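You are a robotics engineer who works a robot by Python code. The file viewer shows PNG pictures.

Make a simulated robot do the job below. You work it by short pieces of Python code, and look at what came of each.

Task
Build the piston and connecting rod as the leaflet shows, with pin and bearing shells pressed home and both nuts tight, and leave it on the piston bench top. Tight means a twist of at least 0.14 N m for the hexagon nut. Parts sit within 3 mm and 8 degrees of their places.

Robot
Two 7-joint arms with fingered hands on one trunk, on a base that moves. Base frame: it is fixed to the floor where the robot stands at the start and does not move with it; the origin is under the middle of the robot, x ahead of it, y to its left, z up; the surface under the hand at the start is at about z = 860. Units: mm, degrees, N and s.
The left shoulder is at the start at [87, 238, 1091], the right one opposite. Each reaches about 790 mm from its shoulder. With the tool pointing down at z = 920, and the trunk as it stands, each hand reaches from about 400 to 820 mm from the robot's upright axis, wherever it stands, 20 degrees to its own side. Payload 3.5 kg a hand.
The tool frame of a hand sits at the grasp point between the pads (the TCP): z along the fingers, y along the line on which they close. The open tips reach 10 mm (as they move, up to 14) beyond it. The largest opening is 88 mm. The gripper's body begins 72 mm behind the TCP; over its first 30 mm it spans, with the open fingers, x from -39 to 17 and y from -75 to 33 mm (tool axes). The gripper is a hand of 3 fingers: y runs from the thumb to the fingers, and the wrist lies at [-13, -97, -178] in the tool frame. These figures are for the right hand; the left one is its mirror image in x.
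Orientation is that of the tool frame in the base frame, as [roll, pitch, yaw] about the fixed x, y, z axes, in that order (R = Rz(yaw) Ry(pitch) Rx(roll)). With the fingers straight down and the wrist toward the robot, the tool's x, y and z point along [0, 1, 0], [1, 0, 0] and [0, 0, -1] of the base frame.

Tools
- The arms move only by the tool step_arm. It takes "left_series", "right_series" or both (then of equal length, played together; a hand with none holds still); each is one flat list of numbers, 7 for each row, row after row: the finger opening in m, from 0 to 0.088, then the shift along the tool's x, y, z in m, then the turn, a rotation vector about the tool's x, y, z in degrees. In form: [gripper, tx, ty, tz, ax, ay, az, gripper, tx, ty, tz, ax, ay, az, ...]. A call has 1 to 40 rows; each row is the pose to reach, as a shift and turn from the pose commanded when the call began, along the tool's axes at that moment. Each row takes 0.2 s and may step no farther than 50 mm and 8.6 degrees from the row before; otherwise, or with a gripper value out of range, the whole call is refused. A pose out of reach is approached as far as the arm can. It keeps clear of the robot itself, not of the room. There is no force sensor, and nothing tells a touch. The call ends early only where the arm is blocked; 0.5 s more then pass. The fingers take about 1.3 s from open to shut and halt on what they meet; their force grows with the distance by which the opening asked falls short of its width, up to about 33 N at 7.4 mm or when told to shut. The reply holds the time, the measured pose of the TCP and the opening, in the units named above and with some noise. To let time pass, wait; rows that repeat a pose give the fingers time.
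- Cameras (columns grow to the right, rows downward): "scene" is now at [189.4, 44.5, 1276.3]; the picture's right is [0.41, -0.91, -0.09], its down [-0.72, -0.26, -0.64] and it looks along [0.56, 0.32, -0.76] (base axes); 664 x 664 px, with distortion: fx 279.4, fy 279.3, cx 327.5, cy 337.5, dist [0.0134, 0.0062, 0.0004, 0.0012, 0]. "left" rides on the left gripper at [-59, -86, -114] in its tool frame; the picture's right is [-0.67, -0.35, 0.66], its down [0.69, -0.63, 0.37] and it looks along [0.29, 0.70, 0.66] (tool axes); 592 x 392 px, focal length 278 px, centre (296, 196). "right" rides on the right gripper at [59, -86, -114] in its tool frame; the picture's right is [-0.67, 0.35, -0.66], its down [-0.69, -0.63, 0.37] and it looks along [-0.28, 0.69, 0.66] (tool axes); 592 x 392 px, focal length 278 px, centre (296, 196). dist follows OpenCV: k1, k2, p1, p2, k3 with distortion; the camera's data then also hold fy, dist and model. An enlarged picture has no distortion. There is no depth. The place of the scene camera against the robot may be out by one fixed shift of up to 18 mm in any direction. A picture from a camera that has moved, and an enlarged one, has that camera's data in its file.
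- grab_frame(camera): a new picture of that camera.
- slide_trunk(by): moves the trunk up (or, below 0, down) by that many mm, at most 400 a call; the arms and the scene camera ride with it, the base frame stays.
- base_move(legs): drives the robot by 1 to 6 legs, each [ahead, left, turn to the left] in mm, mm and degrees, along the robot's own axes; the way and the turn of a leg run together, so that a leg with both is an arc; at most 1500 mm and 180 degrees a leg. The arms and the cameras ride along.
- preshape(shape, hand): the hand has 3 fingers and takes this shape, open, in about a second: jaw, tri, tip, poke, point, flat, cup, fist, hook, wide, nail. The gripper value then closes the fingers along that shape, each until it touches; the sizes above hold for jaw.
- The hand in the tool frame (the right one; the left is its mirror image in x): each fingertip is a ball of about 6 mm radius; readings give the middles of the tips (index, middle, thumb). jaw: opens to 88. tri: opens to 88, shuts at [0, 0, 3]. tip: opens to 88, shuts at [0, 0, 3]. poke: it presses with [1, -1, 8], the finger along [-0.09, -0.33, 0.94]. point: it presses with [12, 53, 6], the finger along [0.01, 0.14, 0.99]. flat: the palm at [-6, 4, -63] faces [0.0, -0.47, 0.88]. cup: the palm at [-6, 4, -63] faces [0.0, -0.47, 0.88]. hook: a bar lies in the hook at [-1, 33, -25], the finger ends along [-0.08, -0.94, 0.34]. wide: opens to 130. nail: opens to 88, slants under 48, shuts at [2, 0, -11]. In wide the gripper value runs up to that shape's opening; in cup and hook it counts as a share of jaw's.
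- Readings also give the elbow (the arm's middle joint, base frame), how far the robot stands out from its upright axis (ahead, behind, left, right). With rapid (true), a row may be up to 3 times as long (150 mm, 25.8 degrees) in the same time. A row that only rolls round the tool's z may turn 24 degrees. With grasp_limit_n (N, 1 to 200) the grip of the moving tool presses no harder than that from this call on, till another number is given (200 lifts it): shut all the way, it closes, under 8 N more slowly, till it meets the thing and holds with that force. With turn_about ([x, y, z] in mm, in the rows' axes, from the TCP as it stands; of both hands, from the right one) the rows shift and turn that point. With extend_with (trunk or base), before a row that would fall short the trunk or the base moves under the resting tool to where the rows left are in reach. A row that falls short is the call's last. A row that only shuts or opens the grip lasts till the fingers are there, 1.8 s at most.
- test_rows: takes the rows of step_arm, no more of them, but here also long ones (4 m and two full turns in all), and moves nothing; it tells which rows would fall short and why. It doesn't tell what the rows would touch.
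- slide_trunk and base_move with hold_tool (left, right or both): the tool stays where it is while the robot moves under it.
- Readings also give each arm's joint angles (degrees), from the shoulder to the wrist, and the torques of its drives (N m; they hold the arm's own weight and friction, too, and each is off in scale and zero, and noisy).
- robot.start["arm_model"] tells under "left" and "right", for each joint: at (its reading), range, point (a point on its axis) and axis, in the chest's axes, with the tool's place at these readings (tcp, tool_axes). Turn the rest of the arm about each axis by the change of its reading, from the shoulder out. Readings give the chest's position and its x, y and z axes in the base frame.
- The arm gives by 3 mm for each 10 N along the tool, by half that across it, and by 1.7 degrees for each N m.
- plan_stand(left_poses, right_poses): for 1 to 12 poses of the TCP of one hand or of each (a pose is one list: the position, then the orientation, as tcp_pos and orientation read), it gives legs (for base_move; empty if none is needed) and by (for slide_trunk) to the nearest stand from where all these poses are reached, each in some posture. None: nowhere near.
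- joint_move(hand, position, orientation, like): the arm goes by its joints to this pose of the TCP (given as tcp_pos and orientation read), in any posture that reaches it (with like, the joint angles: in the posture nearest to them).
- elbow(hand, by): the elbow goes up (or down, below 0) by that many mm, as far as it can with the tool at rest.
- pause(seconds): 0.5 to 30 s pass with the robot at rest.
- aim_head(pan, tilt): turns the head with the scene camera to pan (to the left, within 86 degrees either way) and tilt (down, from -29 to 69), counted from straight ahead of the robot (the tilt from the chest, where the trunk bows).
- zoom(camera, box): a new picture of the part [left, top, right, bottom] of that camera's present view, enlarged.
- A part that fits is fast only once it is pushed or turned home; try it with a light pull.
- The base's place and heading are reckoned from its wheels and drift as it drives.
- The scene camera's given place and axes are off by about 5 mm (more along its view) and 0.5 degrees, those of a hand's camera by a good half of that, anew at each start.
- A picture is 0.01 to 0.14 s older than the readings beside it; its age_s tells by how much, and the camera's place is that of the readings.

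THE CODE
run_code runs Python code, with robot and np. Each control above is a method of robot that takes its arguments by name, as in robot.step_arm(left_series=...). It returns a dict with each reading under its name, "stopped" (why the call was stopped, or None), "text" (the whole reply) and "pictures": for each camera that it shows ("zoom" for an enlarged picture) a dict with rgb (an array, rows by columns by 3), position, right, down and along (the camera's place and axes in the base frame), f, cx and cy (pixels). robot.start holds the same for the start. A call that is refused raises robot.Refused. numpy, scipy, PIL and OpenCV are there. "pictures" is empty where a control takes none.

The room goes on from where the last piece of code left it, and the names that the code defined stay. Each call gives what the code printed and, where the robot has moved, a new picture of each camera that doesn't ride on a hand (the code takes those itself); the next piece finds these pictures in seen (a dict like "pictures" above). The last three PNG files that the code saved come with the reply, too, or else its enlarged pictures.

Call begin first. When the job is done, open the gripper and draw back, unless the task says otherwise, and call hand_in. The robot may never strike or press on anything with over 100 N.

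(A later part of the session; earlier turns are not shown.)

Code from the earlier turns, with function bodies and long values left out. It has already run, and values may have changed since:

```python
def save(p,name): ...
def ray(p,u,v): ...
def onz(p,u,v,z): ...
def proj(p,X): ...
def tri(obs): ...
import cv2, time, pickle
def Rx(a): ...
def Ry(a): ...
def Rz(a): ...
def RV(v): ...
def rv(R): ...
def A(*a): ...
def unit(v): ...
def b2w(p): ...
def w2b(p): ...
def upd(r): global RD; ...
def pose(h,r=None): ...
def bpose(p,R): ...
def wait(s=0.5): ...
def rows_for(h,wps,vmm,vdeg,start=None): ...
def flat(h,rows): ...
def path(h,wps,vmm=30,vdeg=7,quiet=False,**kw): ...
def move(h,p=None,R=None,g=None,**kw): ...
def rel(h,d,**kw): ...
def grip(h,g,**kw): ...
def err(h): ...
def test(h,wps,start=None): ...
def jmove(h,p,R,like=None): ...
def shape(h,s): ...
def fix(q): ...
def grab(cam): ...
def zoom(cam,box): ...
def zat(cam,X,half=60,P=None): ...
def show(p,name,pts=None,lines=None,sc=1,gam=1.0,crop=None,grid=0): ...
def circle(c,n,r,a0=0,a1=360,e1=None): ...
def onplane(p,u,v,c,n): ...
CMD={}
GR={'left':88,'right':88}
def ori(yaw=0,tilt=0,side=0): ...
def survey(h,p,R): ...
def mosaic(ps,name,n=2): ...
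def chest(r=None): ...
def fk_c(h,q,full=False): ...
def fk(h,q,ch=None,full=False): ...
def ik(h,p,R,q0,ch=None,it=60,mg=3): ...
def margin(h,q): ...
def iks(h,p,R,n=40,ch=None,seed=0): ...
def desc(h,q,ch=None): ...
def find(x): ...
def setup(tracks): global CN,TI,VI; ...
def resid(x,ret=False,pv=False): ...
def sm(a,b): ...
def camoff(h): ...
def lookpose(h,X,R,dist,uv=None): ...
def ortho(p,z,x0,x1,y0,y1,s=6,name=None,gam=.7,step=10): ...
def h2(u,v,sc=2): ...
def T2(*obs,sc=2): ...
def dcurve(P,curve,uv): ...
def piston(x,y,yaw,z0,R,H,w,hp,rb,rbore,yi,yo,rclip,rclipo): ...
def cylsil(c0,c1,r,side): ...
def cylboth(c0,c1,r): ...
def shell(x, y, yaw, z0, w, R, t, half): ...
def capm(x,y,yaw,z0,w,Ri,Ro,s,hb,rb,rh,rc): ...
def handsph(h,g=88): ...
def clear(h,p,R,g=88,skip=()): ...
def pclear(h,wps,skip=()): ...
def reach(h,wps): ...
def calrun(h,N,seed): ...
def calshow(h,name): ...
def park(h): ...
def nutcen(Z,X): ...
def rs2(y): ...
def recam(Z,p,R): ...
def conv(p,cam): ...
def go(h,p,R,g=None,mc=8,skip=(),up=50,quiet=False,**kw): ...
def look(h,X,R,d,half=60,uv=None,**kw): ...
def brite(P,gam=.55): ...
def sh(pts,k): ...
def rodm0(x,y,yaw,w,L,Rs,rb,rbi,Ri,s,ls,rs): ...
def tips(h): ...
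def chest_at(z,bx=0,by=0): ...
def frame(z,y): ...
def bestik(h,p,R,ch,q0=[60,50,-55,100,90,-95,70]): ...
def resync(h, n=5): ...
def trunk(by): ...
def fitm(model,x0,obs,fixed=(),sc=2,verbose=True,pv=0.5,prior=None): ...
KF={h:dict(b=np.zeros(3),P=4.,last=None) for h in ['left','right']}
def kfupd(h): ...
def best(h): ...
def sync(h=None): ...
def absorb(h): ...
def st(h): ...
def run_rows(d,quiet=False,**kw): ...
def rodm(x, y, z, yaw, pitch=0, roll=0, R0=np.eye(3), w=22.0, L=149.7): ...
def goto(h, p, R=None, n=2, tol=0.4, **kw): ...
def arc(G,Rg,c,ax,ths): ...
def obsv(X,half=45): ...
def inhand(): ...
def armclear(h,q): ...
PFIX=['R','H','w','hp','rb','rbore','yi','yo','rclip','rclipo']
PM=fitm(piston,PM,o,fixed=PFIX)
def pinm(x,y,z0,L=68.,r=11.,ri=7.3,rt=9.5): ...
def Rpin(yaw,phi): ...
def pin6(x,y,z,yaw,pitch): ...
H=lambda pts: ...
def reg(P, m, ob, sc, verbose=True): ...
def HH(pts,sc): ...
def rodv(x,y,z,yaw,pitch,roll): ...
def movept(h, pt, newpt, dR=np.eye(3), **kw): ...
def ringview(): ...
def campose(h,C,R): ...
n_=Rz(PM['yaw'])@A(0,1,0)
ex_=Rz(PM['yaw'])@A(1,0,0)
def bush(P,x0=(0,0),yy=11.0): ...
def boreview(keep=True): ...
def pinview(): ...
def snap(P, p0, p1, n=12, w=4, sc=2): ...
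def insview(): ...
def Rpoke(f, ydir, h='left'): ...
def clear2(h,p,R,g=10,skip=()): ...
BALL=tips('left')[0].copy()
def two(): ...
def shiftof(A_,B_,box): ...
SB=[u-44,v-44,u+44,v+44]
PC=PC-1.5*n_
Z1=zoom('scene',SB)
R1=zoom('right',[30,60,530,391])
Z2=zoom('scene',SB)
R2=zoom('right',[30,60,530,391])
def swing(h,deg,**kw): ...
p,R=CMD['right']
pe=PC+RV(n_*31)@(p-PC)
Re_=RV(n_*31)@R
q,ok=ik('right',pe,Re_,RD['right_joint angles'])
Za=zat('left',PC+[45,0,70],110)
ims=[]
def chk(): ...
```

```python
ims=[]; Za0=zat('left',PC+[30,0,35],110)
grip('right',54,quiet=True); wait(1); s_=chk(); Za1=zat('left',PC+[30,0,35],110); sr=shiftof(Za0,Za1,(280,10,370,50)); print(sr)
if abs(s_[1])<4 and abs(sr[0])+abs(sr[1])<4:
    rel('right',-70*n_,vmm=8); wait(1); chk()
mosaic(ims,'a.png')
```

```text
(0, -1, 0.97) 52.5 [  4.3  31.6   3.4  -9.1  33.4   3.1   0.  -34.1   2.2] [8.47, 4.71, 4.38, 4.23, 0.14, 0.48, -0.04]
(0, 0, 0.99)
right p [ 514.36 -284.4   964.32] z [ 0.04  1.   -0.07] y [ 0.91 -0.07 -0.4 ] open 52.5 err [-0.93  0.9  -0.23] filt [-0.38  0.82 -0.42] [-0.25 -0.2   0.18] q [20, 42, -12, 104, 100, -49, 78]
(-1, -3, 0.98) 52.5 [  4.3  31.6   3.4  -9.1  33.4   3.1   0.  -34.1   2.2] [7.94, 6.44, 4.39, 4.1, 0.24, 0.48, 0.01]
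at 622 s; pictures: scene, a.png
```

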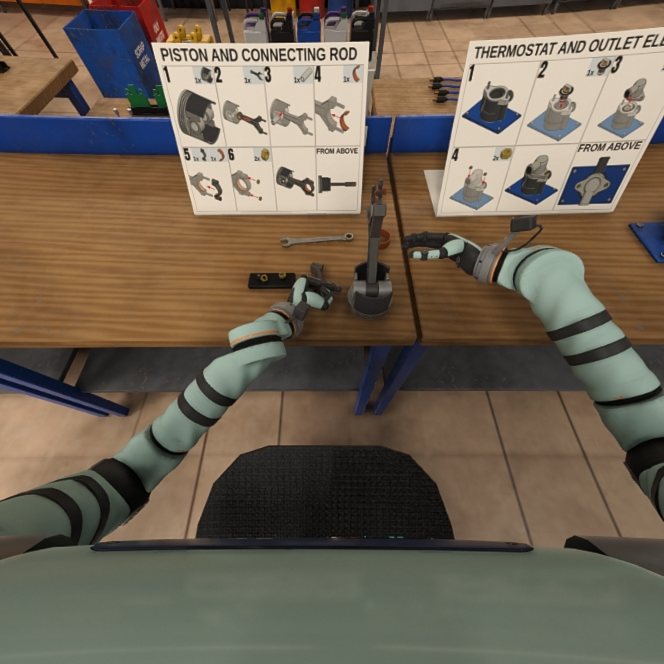

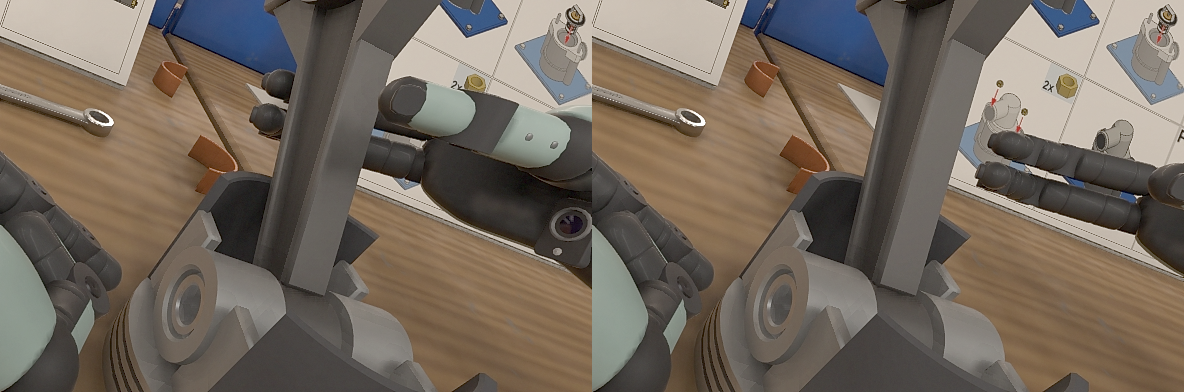

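```python
rel('right',[0,-40,10],quiet=True); shape('right','poke'); wait(.5); GR['right']=0; BALLR=tips('right')[0].copy(); print(BALLR)
tl,roll=25,12
fdir=n_*np.cos(np.radians(tl))+A(0,0,-np.sin(np.radians(tl)))
RkR=Rpoke(fdir,ex_*np.cos(np.radians(roll))-A(0,0,np.sin(np.radians(roll))),'right')
pkR=PC-(36+6+12)*n_-RkR@BALLR
q,ok=ik('right',pkR,RkR,RD['right_joint angles']); print(ok,desc('right',q),armclear('right',q),clear('right',pkR,RkR,10))
go('right',pkR+[0,-20,30],RkR,quiet=True); goto('right',pkR,mc=-3,vmm=8)
Zr=zat('right',PC-42*n_,45); Zs=zat('scene',PC-10*n_,40); mP=piston(**dict(PM,x=PC[0],y=PC[1]))
p,R=best('right'); show(Zr,'a.png',gam=.6,sc=2,grid=50,lines=[mP['clip'],mP['Ro']],pts=[p+R@tips('right')[0]]); show(Zs,'b.png',gam=.6,lines=[mP['top']],pts=[p+R@tips('right')[0]])
```

```text
[1.4 0.5 3.1]
True q [2, 27, -12, 120, 42, -41, 83] mg 24 elbow [50, -497, 894] wrist [310, -391, 955] (67.8, 'table') (1.7, 'piston')
right p [ 466.04 -273.43  899.22] z [ 0.36  0.86 -0.36] y [ 0.92 -0.4  -0.02] open 0.1 err [-0.17 -0.05  0.21] filt [-0.07  0.22  0.03] [ 0.32 -0.19 -0.01] q [1, 26, -12, 120, 43, -41, 82]
at 630 s; pictures: scene, a.png, b.png
```

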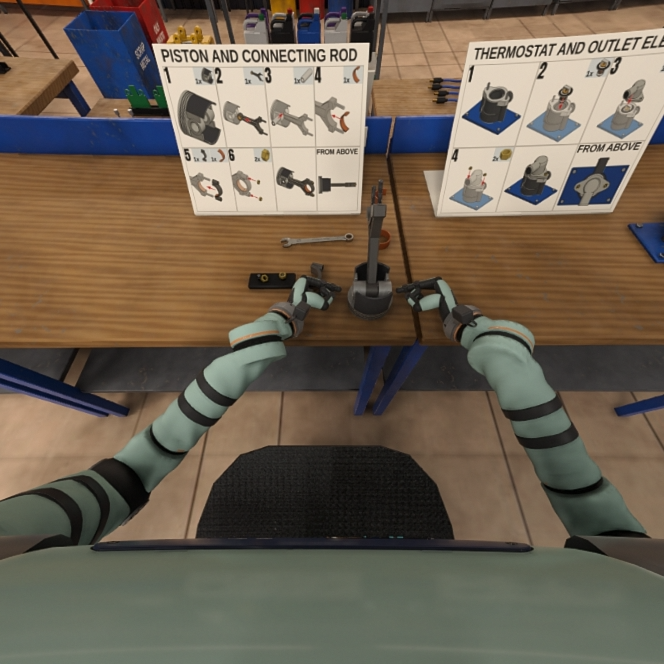

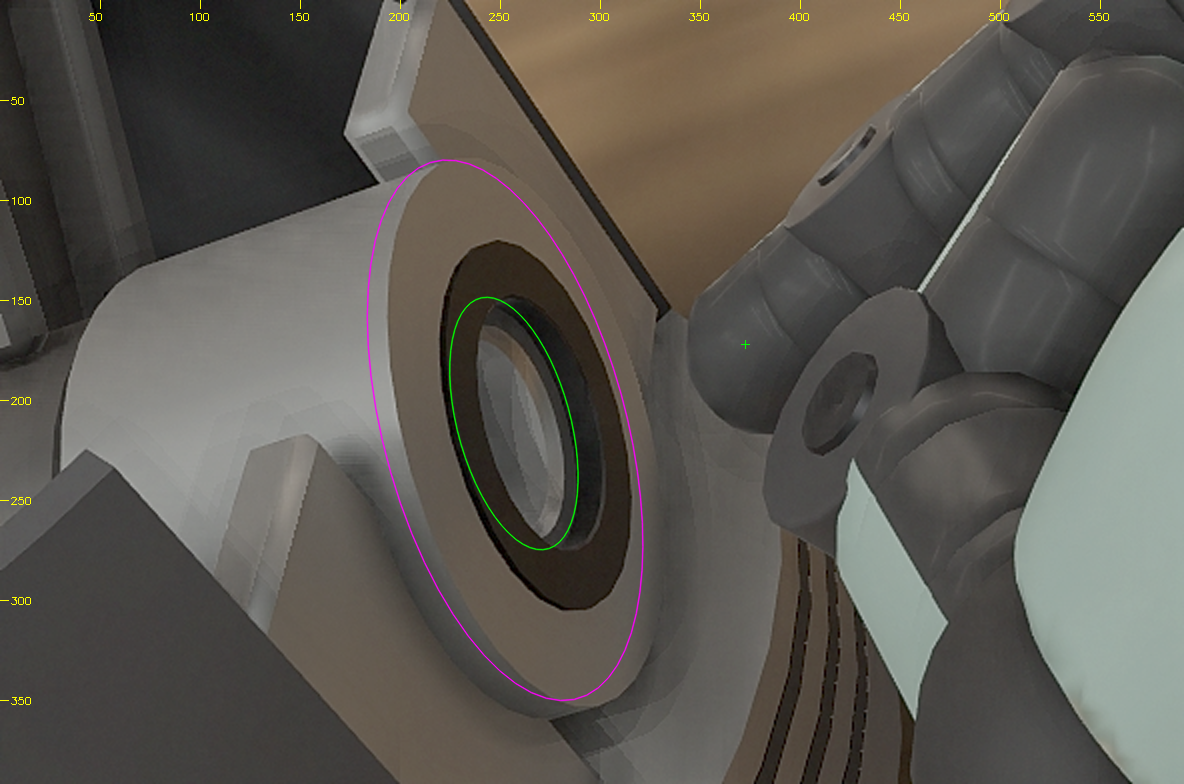

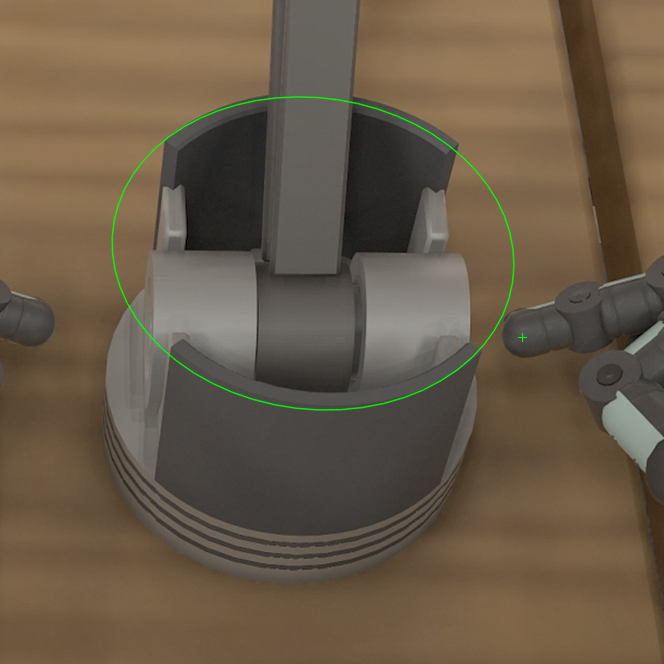

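```python
Z1=zoom('scene',SB); ims=[]
PL=grab('left'); u,v=proj(PL,PC+36*n_)[0]; LB=[u-50,v-33,u+50,v+33]
rel('right',[.3,8,.3],vmm=2,quiet=True)
for i in range(6):
    s_=shiftof(Z1,zoom('scene',SB),(150,400,480,580)); print(s_,tips('right')[0],KF['right']['b'],RD['right_joint torques'])
    ims.append(np.hstack([cv2.resize(brite(zoom('left',LB),.6),(296,196),interpolation=cv2.INTER_AREA),cv2.resize(brite(zat('right',PC-40*n_,36),.6),(296,196),interpolation=cv2.INTER_AREA)]))
    if s_[0]<-6 or i==5: break
    rel('right',2*n_,quiet=True)
mosaic(ims,'a.png')
```

```text
(0, 0, 0.99) [ 2.3 -0.3  3.1] [-0.2   0.6  -0.32] [4.69, 2.79, 2.43, 5.11, 0.06, 0.51, -0.02]
(0, 0, 0.99) [ 2.3 -0.3  3.1] [-0.79  0.82 -0.62] [4.67, 2.62, 2.5, 5.17, 0.04, 0.5, 0.05]
(0, 0, 0.98) [ 2.3 -0.3  3.1] [-0.65  1.04 -0.86] [3.82, 2.59, 2.56, 5.21, 0.01, 0.55, -0.01]
(0, 1, 0.97) [ 2.3 -0.3  3.1] [-0.36  0.66 -0.75] [4.51, 2.69, 2.27, 5.01, 0.07, 0.53, -0.01]
(-8, 0, 0.95) [ 2.3 -0.3  3.1] [-0.3   0.65 -0.82] [4.83, 2.14, 2.07, 5.2, 0.11, 0.62, 0.01]
at 634 s; pictures: scene, a.png
```

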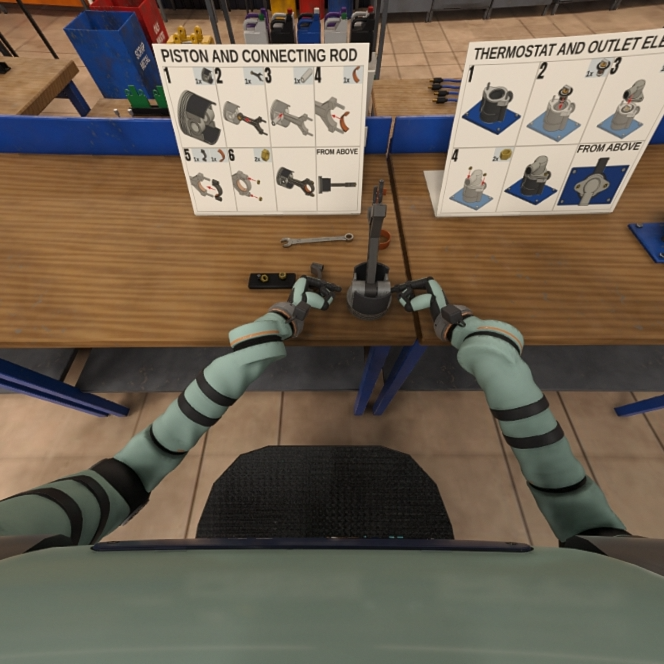

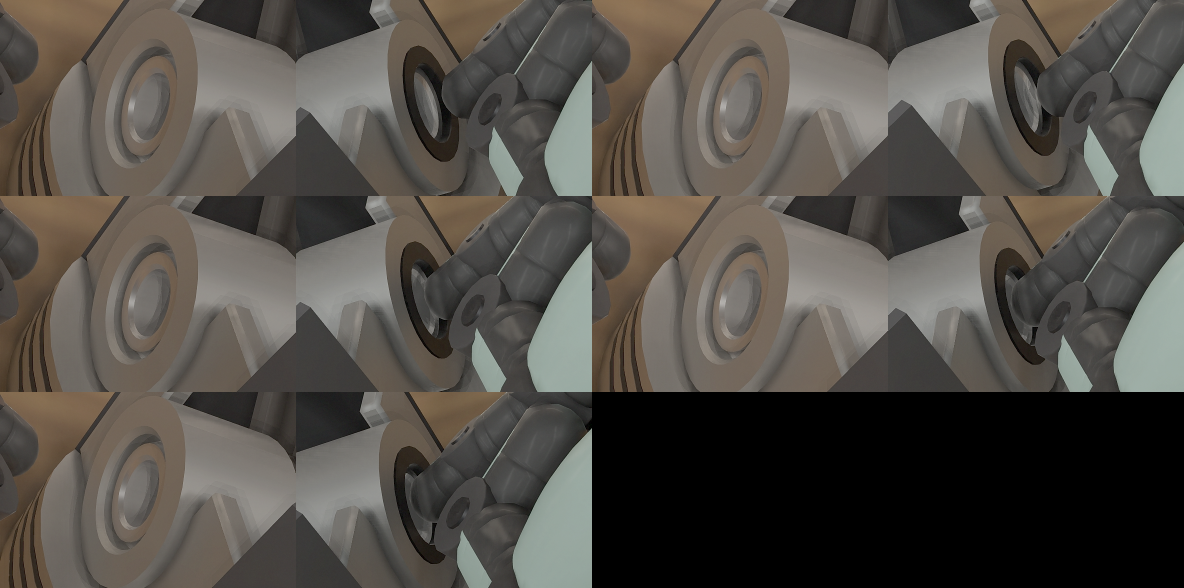

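```python
PC=PC+1.6*n_
def tq(h,n=3):
    o=[]
    for i in range(n): wait(.5); o.append(RD[h+'_joint torques'])
    return np.mean(o,0)
def force(h,t0,t1=None):
    t1=np.array(RD[h+'_joint torques']) if t1 is None else t1
    p,R,pts,axs=fk(h,RD[h+'_joint angles'],None,True); J=np.cross(axs,(p-pts)/1000); w=1/A(.4,.4,.3,.3,.08,.08,.04)
    return np.linalg.lstsq(J*w[:,None],(t1-t0)*w,rcond=None)[0]   # force the hand exerts
rel('right',-6*n_,quiet=True); rel('right',[0,0,-12],vmm=5,quiet=True)
rel('left',[0,0,-3]-18*n_,vmm=4,quiet=True)
tL=tq('left'); tR=tq('right')
rel('right',3*n_,vmm=1.5,quiet=True); ims=[]
def pr():
    print('L',force('left',tL),tips('left')[0],'R',force('right',tR),tips('right')[0],shiftof(Z1,zoom('scene',SB),(150,400,480,580)))
def both(dl,dr,**kw):
    run_rows({'left':rows_for('left',[(CMD['left'][0]+dl,None,None)],1,2),'right':rows_for('right',[(CMD['right'][0]+dr,None,None)],1,2)},quiet=True,**kw)
pr(); both(-4*n_,0*n_); pr(); both(-2*n_,1*n_); pr(); both(-1.5*n_,1.5*n_); pr()
ims=[brite(zat('left',PC+38*n_,42),.6),brite(zat('right',PC-38*n_,42),.6),brite(zoom('scene',SB),.6)[136:528,36:628]]
mosaic(ims,'a.png')
```

```text
L [-0.44  0.42  0.27] [-1.6  0.8  2.9] R [-0.38  0.46 -0.18] [ 2.3 -0.3  3.1] (-8, -1, 0.91)
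L [ 0.38 -0.59 -0.13] [-1.6  0.8  2.9] R [ 0.17  0.58 -0.24] [ 2.3 -0.3  3.1] (-8, -1, 0.89)
L [-0.97 -1.83  1.3 ] [-1.6 -0.2  3.3] R [-1.91  0.41  0.88] [ 2.3 -0.3  3.1] (-5, 0, 0.9)
L [ 1.61 -7.06 -1.4 ] [-2.2  1.5  3.2] R [0.77 4.6  0.61] [ 2.3 -0.3  3.1] (-4, -2, 0.88)
at 644 s; pictures: scene, a.png
```

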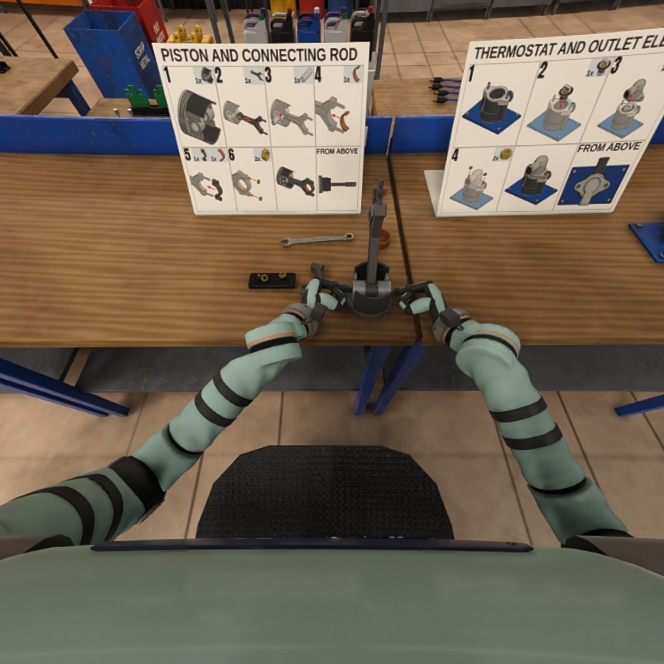

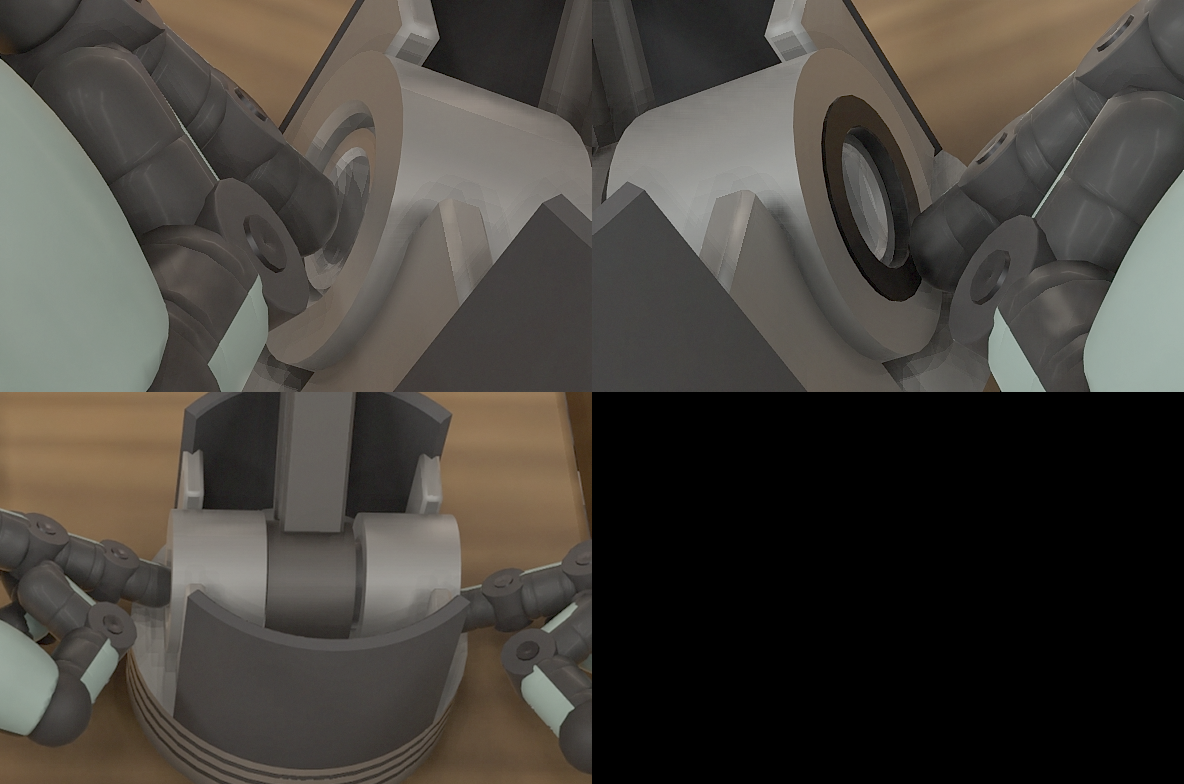

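```python
for i in range(7):
    both(-1*n_,1*n_); pr()
    s_=shiftof(Z1,zoom('scene',SB),(150,400,480,580))
    if -force('left',tL)[1]>25 or abs(s_[1])>10 or np.linalg.norm(tips('left')[0]-BALL)>5 or np.linalg.norm(tips('right')[0]-BALLR)>5: break
ims=[brite(zat('left',PC+38*n_,42),.6),brite(zat('right',PC-38*n_,42),.6)]
both(10*n_,-10*n_); pr()
ims+=[brite(zat('left',PC+38*n_,42),.6),brite(zat('right',PC-38*n_,42),.6)]
mosaic(ims,'a.png')
```

```text
L [ 1.8  -8.93 -1.29] [-2.7  2.4  3.4] R [ 2.82  8.37 -1.74] [1.9 2.2 2.6] (-4, -5, 0.88)
L [-0.6  -9.8  -0.79] [-1.7  2.2  2.8] R [ 1.51 10.26 -1.12] [1.9 2.2 2.6] (-6, -7, 0.84)
L [ -1.52 -11.56  -0.97] [-1.5  0.2  3. ] R [ 3.61 13.9  -1.  ] [1.9 2.2 2.6] (-5, -6, 0.86)
L [ -0.06 -16.99  -2.34] [-1.5  0.2  3. ] R [-0.94 14.54 -0.43] [2.1 1.1 2.8] (-5, -5, 0.87)
L [ -1.76 -18.32  -2.3 ] [-1.5  0.2  3. ] R [ 0.51 18.23 -0.25] [2.  1.4 2.9] (-5, -5, 0.86)
L [ -2.68 -20.05  -1.04] [-1.5  0.2  3. ] R [ 1.54 22.76 -0.52] [0.8 1.4 2.5] (-5, -6, 0.85)
L [ -0.8  -24.02  -2.38] [-1.9  2.4  2.9] R [ 3.65 24.21 -0.49] [0.8 3.  3.8] (-5, -7, 0.85)
L [-1.94  1.31  0.63] [-2.5 -3.8  0.6] R [ 2.48  1.76 -0.9 ] [ 1.9 -4.   1.2] (-5, 16, 0.85)
at 651 s; pictures: scene, a.png
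```

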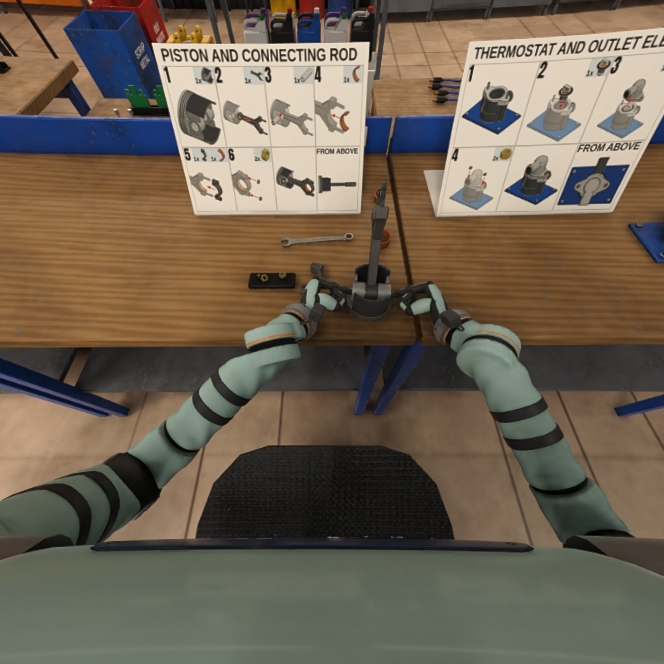

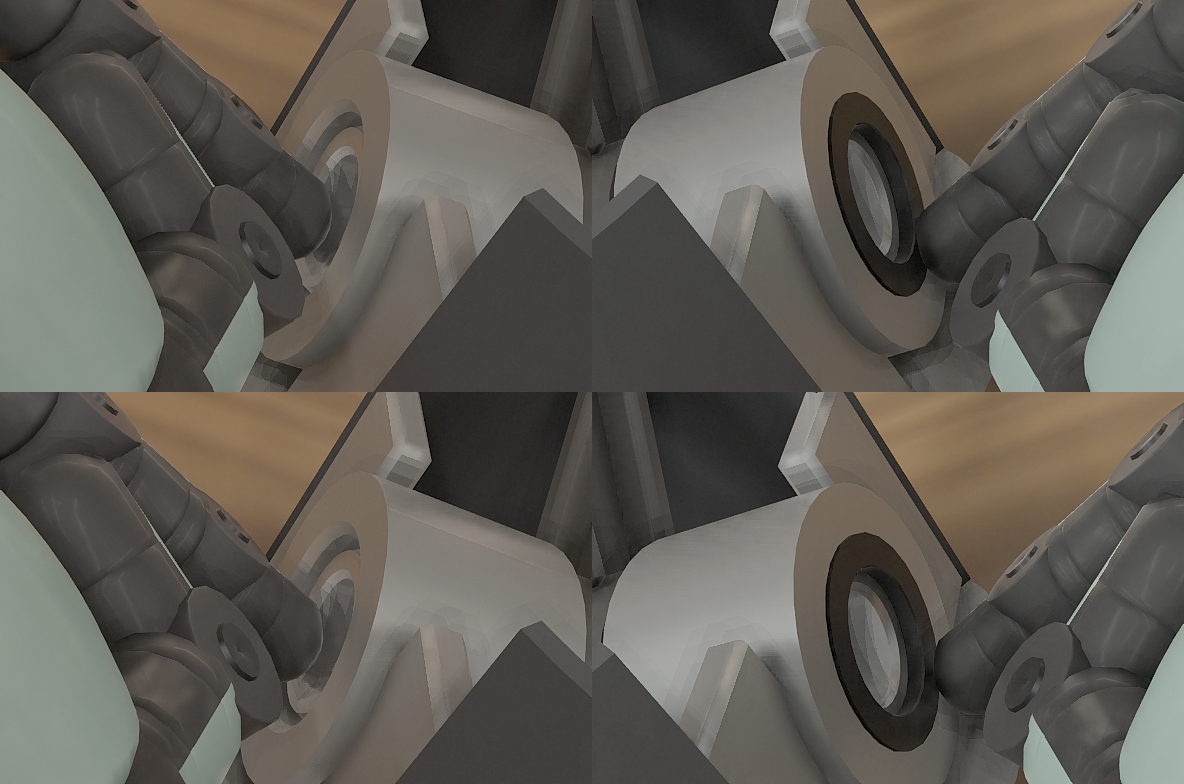

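```python
both(10*n_,-10*n_); wait(1)
Za=zat('left',PC+30*n_,55); Zr=zat('right',PC-30*n_,55)
show(Za,'a.png',gam=.6,sc=2,grid=50); show(Zr,'b.png',gam=.6,sc=2,grid=50); print(tips('left')[0],tips('right')[0])
```

```text
[-2.3  1.   2.1] [2.1 1.1 2.4]
at 654 s; pictures: scene, a.png, b.png
```

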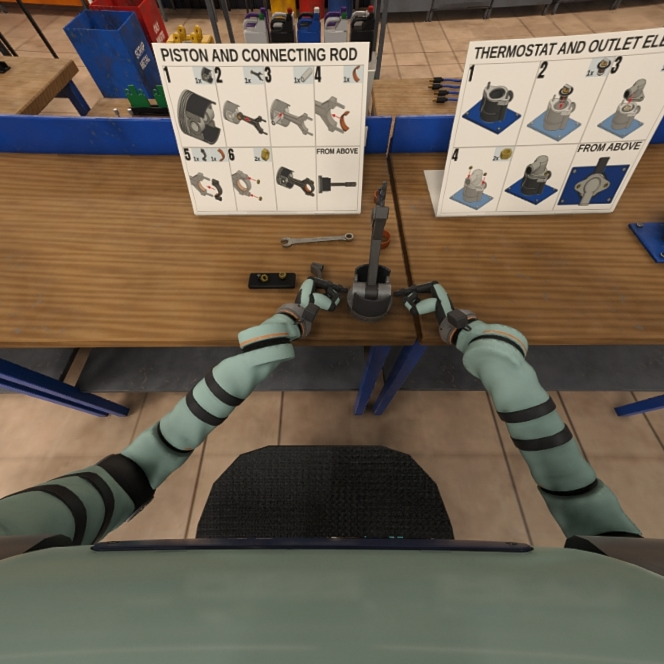

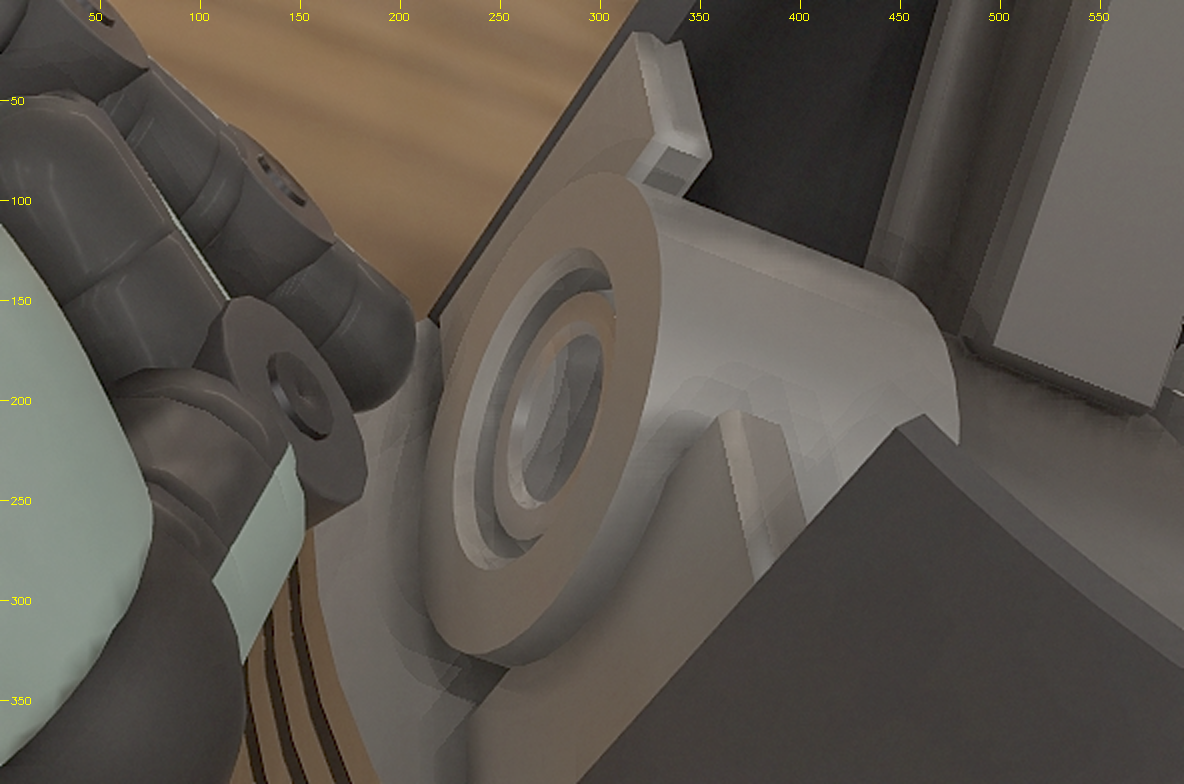

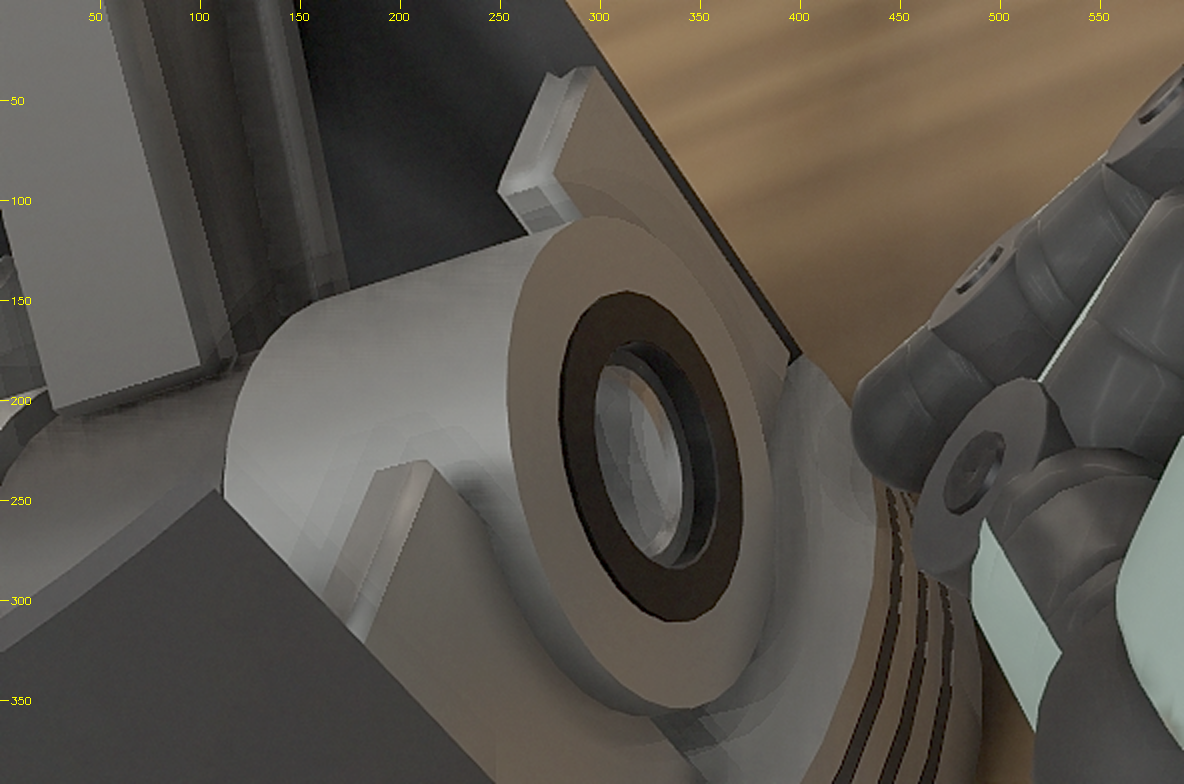

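```python
PM.update(rbore=12.5)
oL=[(Za,'Lo',[(662,290),(605,172),(423,550),(470,653),(600,510)]),(Za,'Lob',[(580,247),(454,500),(490,570)]),(Za,'Li',[(930,310),(959,420)]),(Za,'k0',[(896,430)])]
oR=[(Zr,'Ro',[(507,390),(600,216),(775,540),(685,708),(560,600)]),(Zr,'Ri',[(225,470),(280,322)]),(Zr,'k3',[(221,498)])]
PM=fitm(piston,dict(PM,x=PC[0]-4,y=PC[1]),oL+oR,fixed=PFIX+['z0'],pv=1)
PL_=fitm(piston,PM,oL,fixed=PFIX+['yaw'],pv=0,verbose=False); PR_=fitm(piston,PM,oR,fixed=PFIX+['yaw'],pv=0,verbose=False)
def pcof(d): return A(d['x'],d['y'],d['z0']+d['hp'])
PC=pcof(PM); n_=Rz(PM['yaw'])@A(0,1,0); ex_=Rz(PM['yaw'])@A(1,0,0); print(PC,pcof(PL_),pcof(PR_))
def ballto(h,X,**kw):
    p,R=best(h); rel(h,np.array(X)-(p+R@tips(h)[0]),quiet=True,**kw)
ballto('left',pcof(PL_)+50*n_+[0,0,15.5],vmm=5); ballto('right',pcof(PR_)-50*n_+[0,0,1],vmm=5)
tL=tq('left'); tR=tq('right'); Z1=zoom('scene',SB)
both(-7.5*n_,8.5*n_); pr()
ims=[brite(zat('left',PC+38*n_,42),.6),brite(zat('right',PC-38*n_,42),.6)]
for i in range(5):
    both(-.5*n_,1*n_); pr()
    if force('right',tR)[1]>6: break
ims+=[brite(zat('left',PC+38*n_,42),.6),brite(zat('right',PC-38*n_,42),.6)]
both(18*n_,-18*n_)
ims+=[brite(zat('left',PC+38*n_,42),.6),brite(zat('right',PC-38*n_,42),.6)]
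mosaic(ims,'a.png')
```

```text
x=462.51(0.77), y=-215.16(0.81), yaw=-5.25(0.26)
rms [('Lo', 0.26), ('Lob', 0.06), ('Li', 0.15), ('k0', 0.19), ('Ro', 0.1), ('Ri', 0.28), ('k3', 0.41)] views [[-0.6, -1.1, -0.5], [0.6, 1.1, -0.5]]
[ 462.51 -215.16  899.29] [ 463.1  -214.05  899.82] [ 461.64 -216.4   900.  ]
L [-1.2   0.99  0.15] [-2.3  1.   2.1] R [ 0.41  0.39 -0.31] [2.1 1.1 2.4] (0, 0, 0.97)
L [-0.04 -0.22  0.16] [-2.3  1.   2.1] R [ 1.56  1.44 -0.57] [2.1 1.1 2.4] (0, 0, 0.97)
L [ 0.8  -0.96 -0.21] [-2.3  1.   2.1] R [ 1.18  1.22 -0.42] [2.1 1.1 2.4] (0, 0, 0.98)
L [-1.44  1.11  0.14] [-2.3  1.   2.1] R [ 0.54  0.77 -0.31] [2.1 1.1 2.4] (1, 0, 0.96)
L [ 0.48 -1.78 -0.48] [-2.1  0.2  3.1] R [ 0.81  1.56 -0.72] [2.1 1.1 2.4] (1, 0, 0.97)
L [-2.29 -0.35  0.25] [-1.5  1.4  2.3] R [1.3  3.43 0.66] [2.1 1.1 2.4] (-3, 0, 0.96)
at 669 s; pictures: scene, a.png
```

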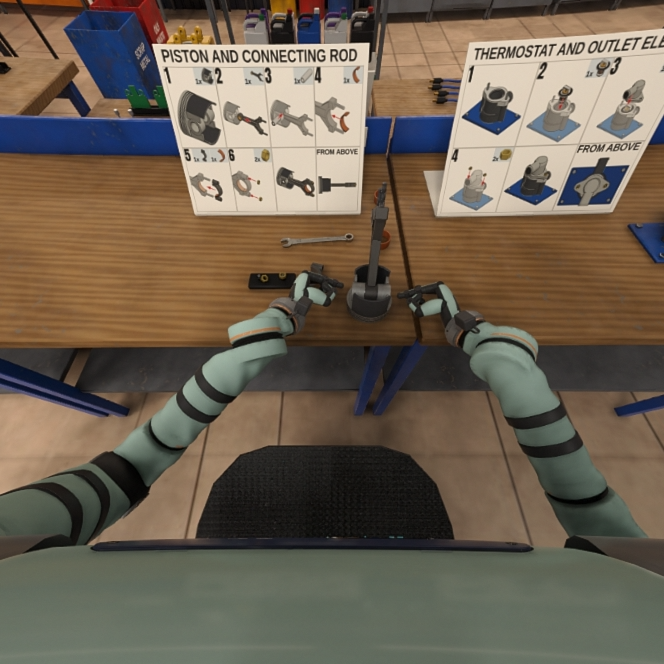

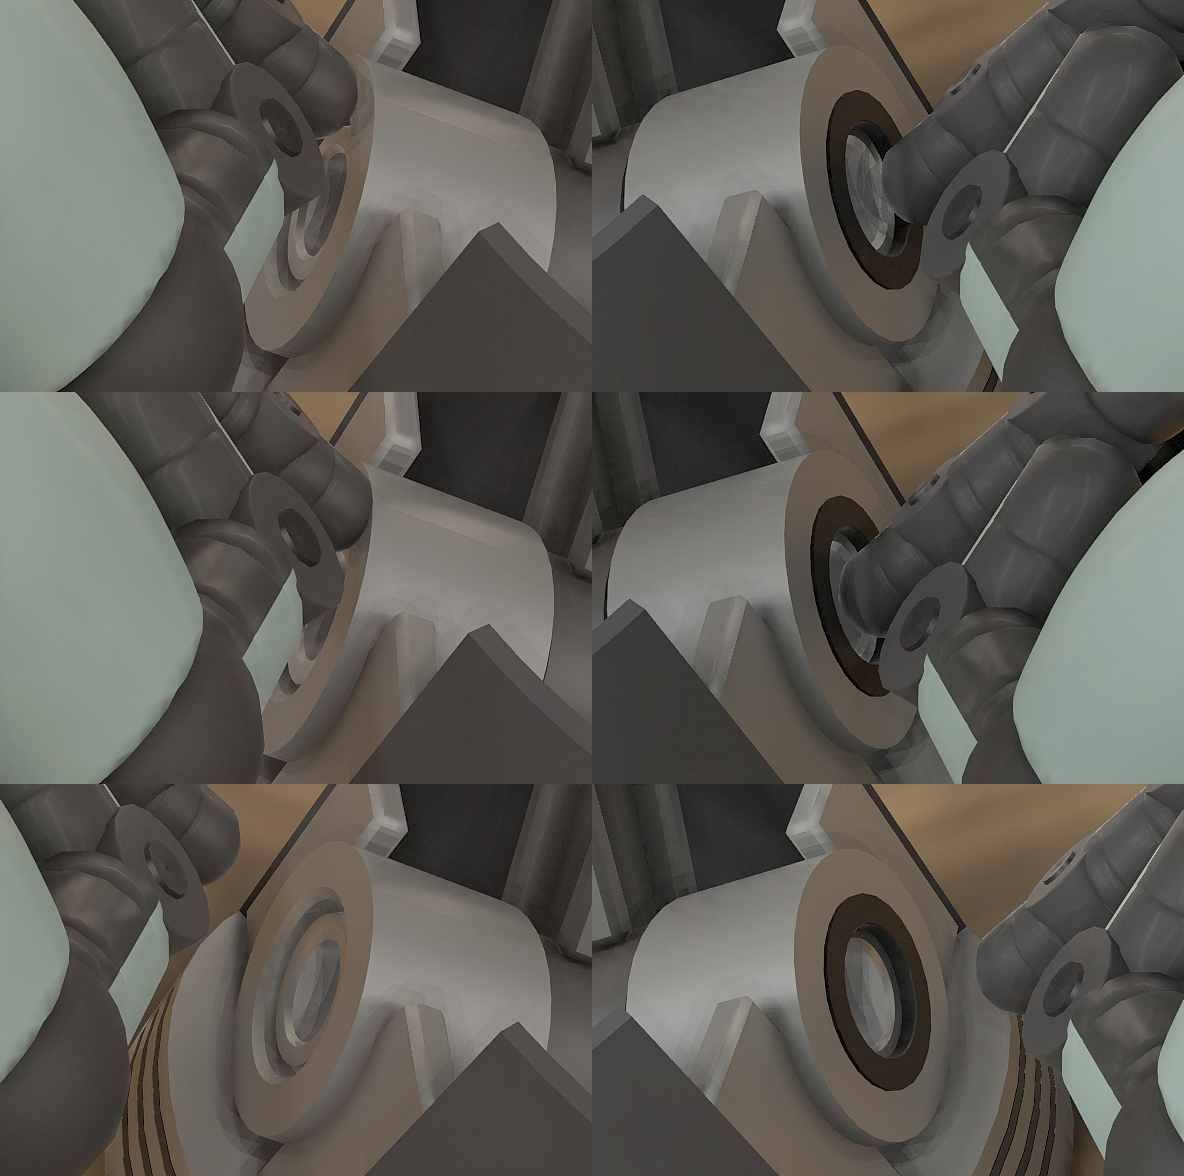

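```python
both(-18*n_,18*n_); pr()
for i in range(5):
    both(-.8*n_,.8*n_); pr()
    if force('right',tR)[1]>8: break
ims=[brite(zat('left',PC+38*n_,42),.6),brite(zat('right',PC-38*n_,42),.6)]
both(24*n_,-24*n_)
ims+=[brite(zat('left',PC+38*n_,42),.6),brite(zat('right',PC-38*n_,42),.6)]
mosaic(ims,'a.png')
```

```text
L [-1.26 -2.28 -0.63] [-1.5  1.4  2.3] R [-0.55  2.43  0.04] [ 2.2 -1.5  1.7] (-1, -1, 0.96)
L [-0.75 -4.31  0.55] [-1.5  1.4  2.3] R [ 5.49  6.62 -2.32] [ 2.9 -0.1  3.3] (-1, -4, 0.95)
L [ 1.86 -6.55 -1.43] [-1.5  1.4  2.3] R [ 1.52  4.16 -0.63] [3.2 0.6 2.9] (2, -5, 0.94)
L [-0.39 -5.36  1.16] [-1.5  1.4  2.3] R [ 0.58  3.55 -1.37] [0.7 2.  2.4] (7, -4, 0.94)
L [ 2.66 -7.68 -0.  ] [-2.3 -0.6  2.2] R [ 2.59  5.1  -1.26] [1.8 1.8 2.2] (8, -4, 0.92)
L [ 0.95 -5.98  0.5 ] [-1.8 -1.   2.2] R [1.32 5.87 0.43] [ 2.  -0.8  2.2] (10, -3, 0.92)
at 681 s; pictures: scene, a.png
```

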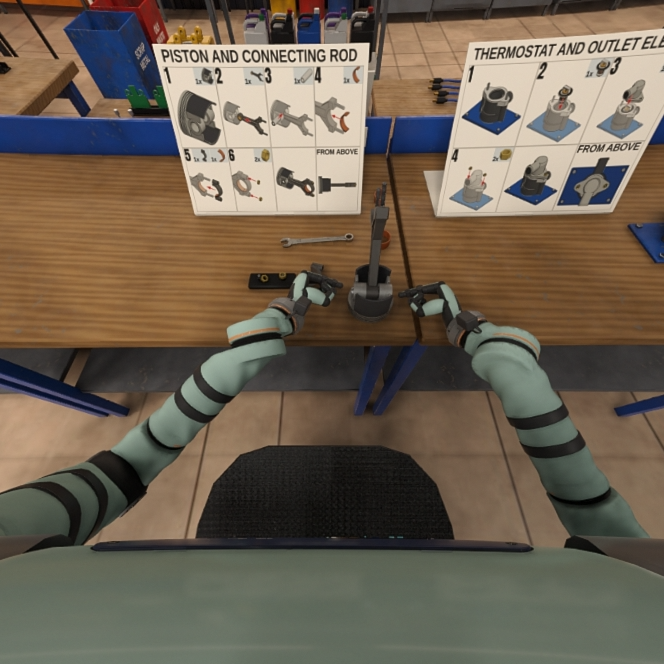

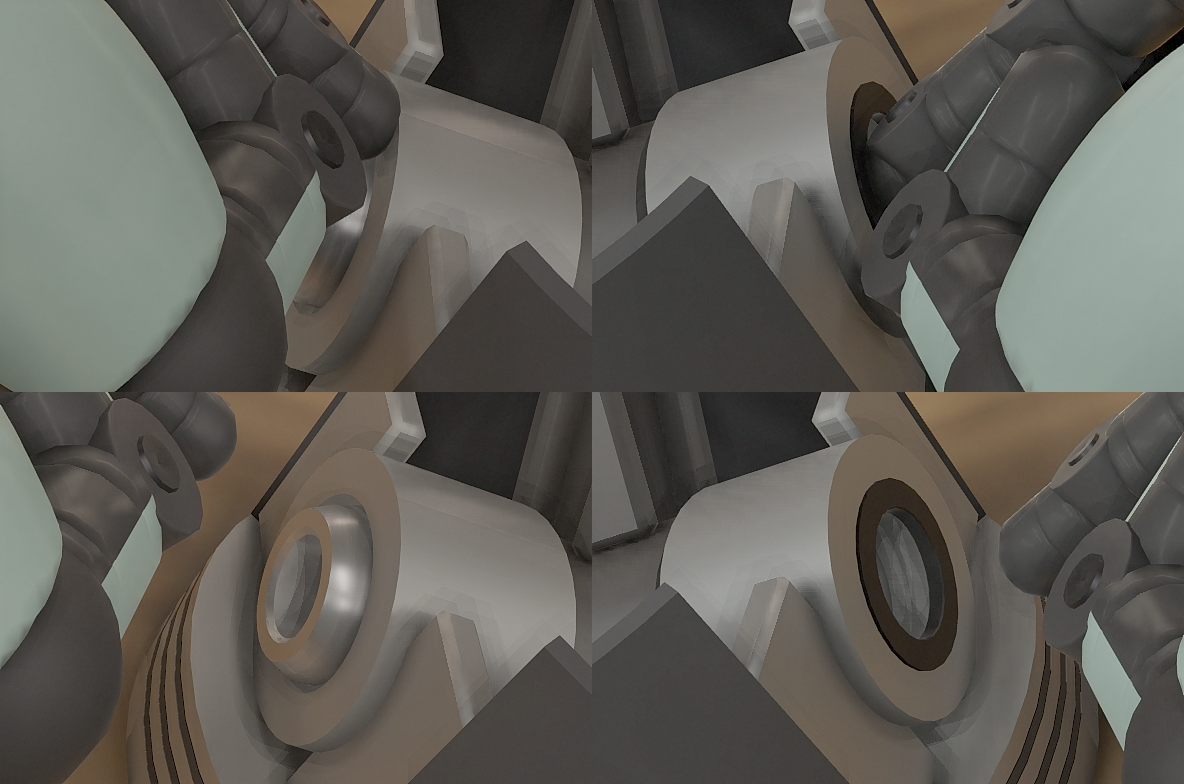

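```python
wait(1); Za=zat('left',PC+30*n_,50); Zr=zat('right',PC-30*n_,50)
mP=piston(**PM)
show(Za,'a.png',gam=.6,sc=2,grid=50,lines=[mP['Lo']]); show(Zr,'b.png',gam=.6,sc=2,grid=50,lines=[mP['Ro']])
```

```text
at 682 s; pictures: scene, a.png, b.png
```

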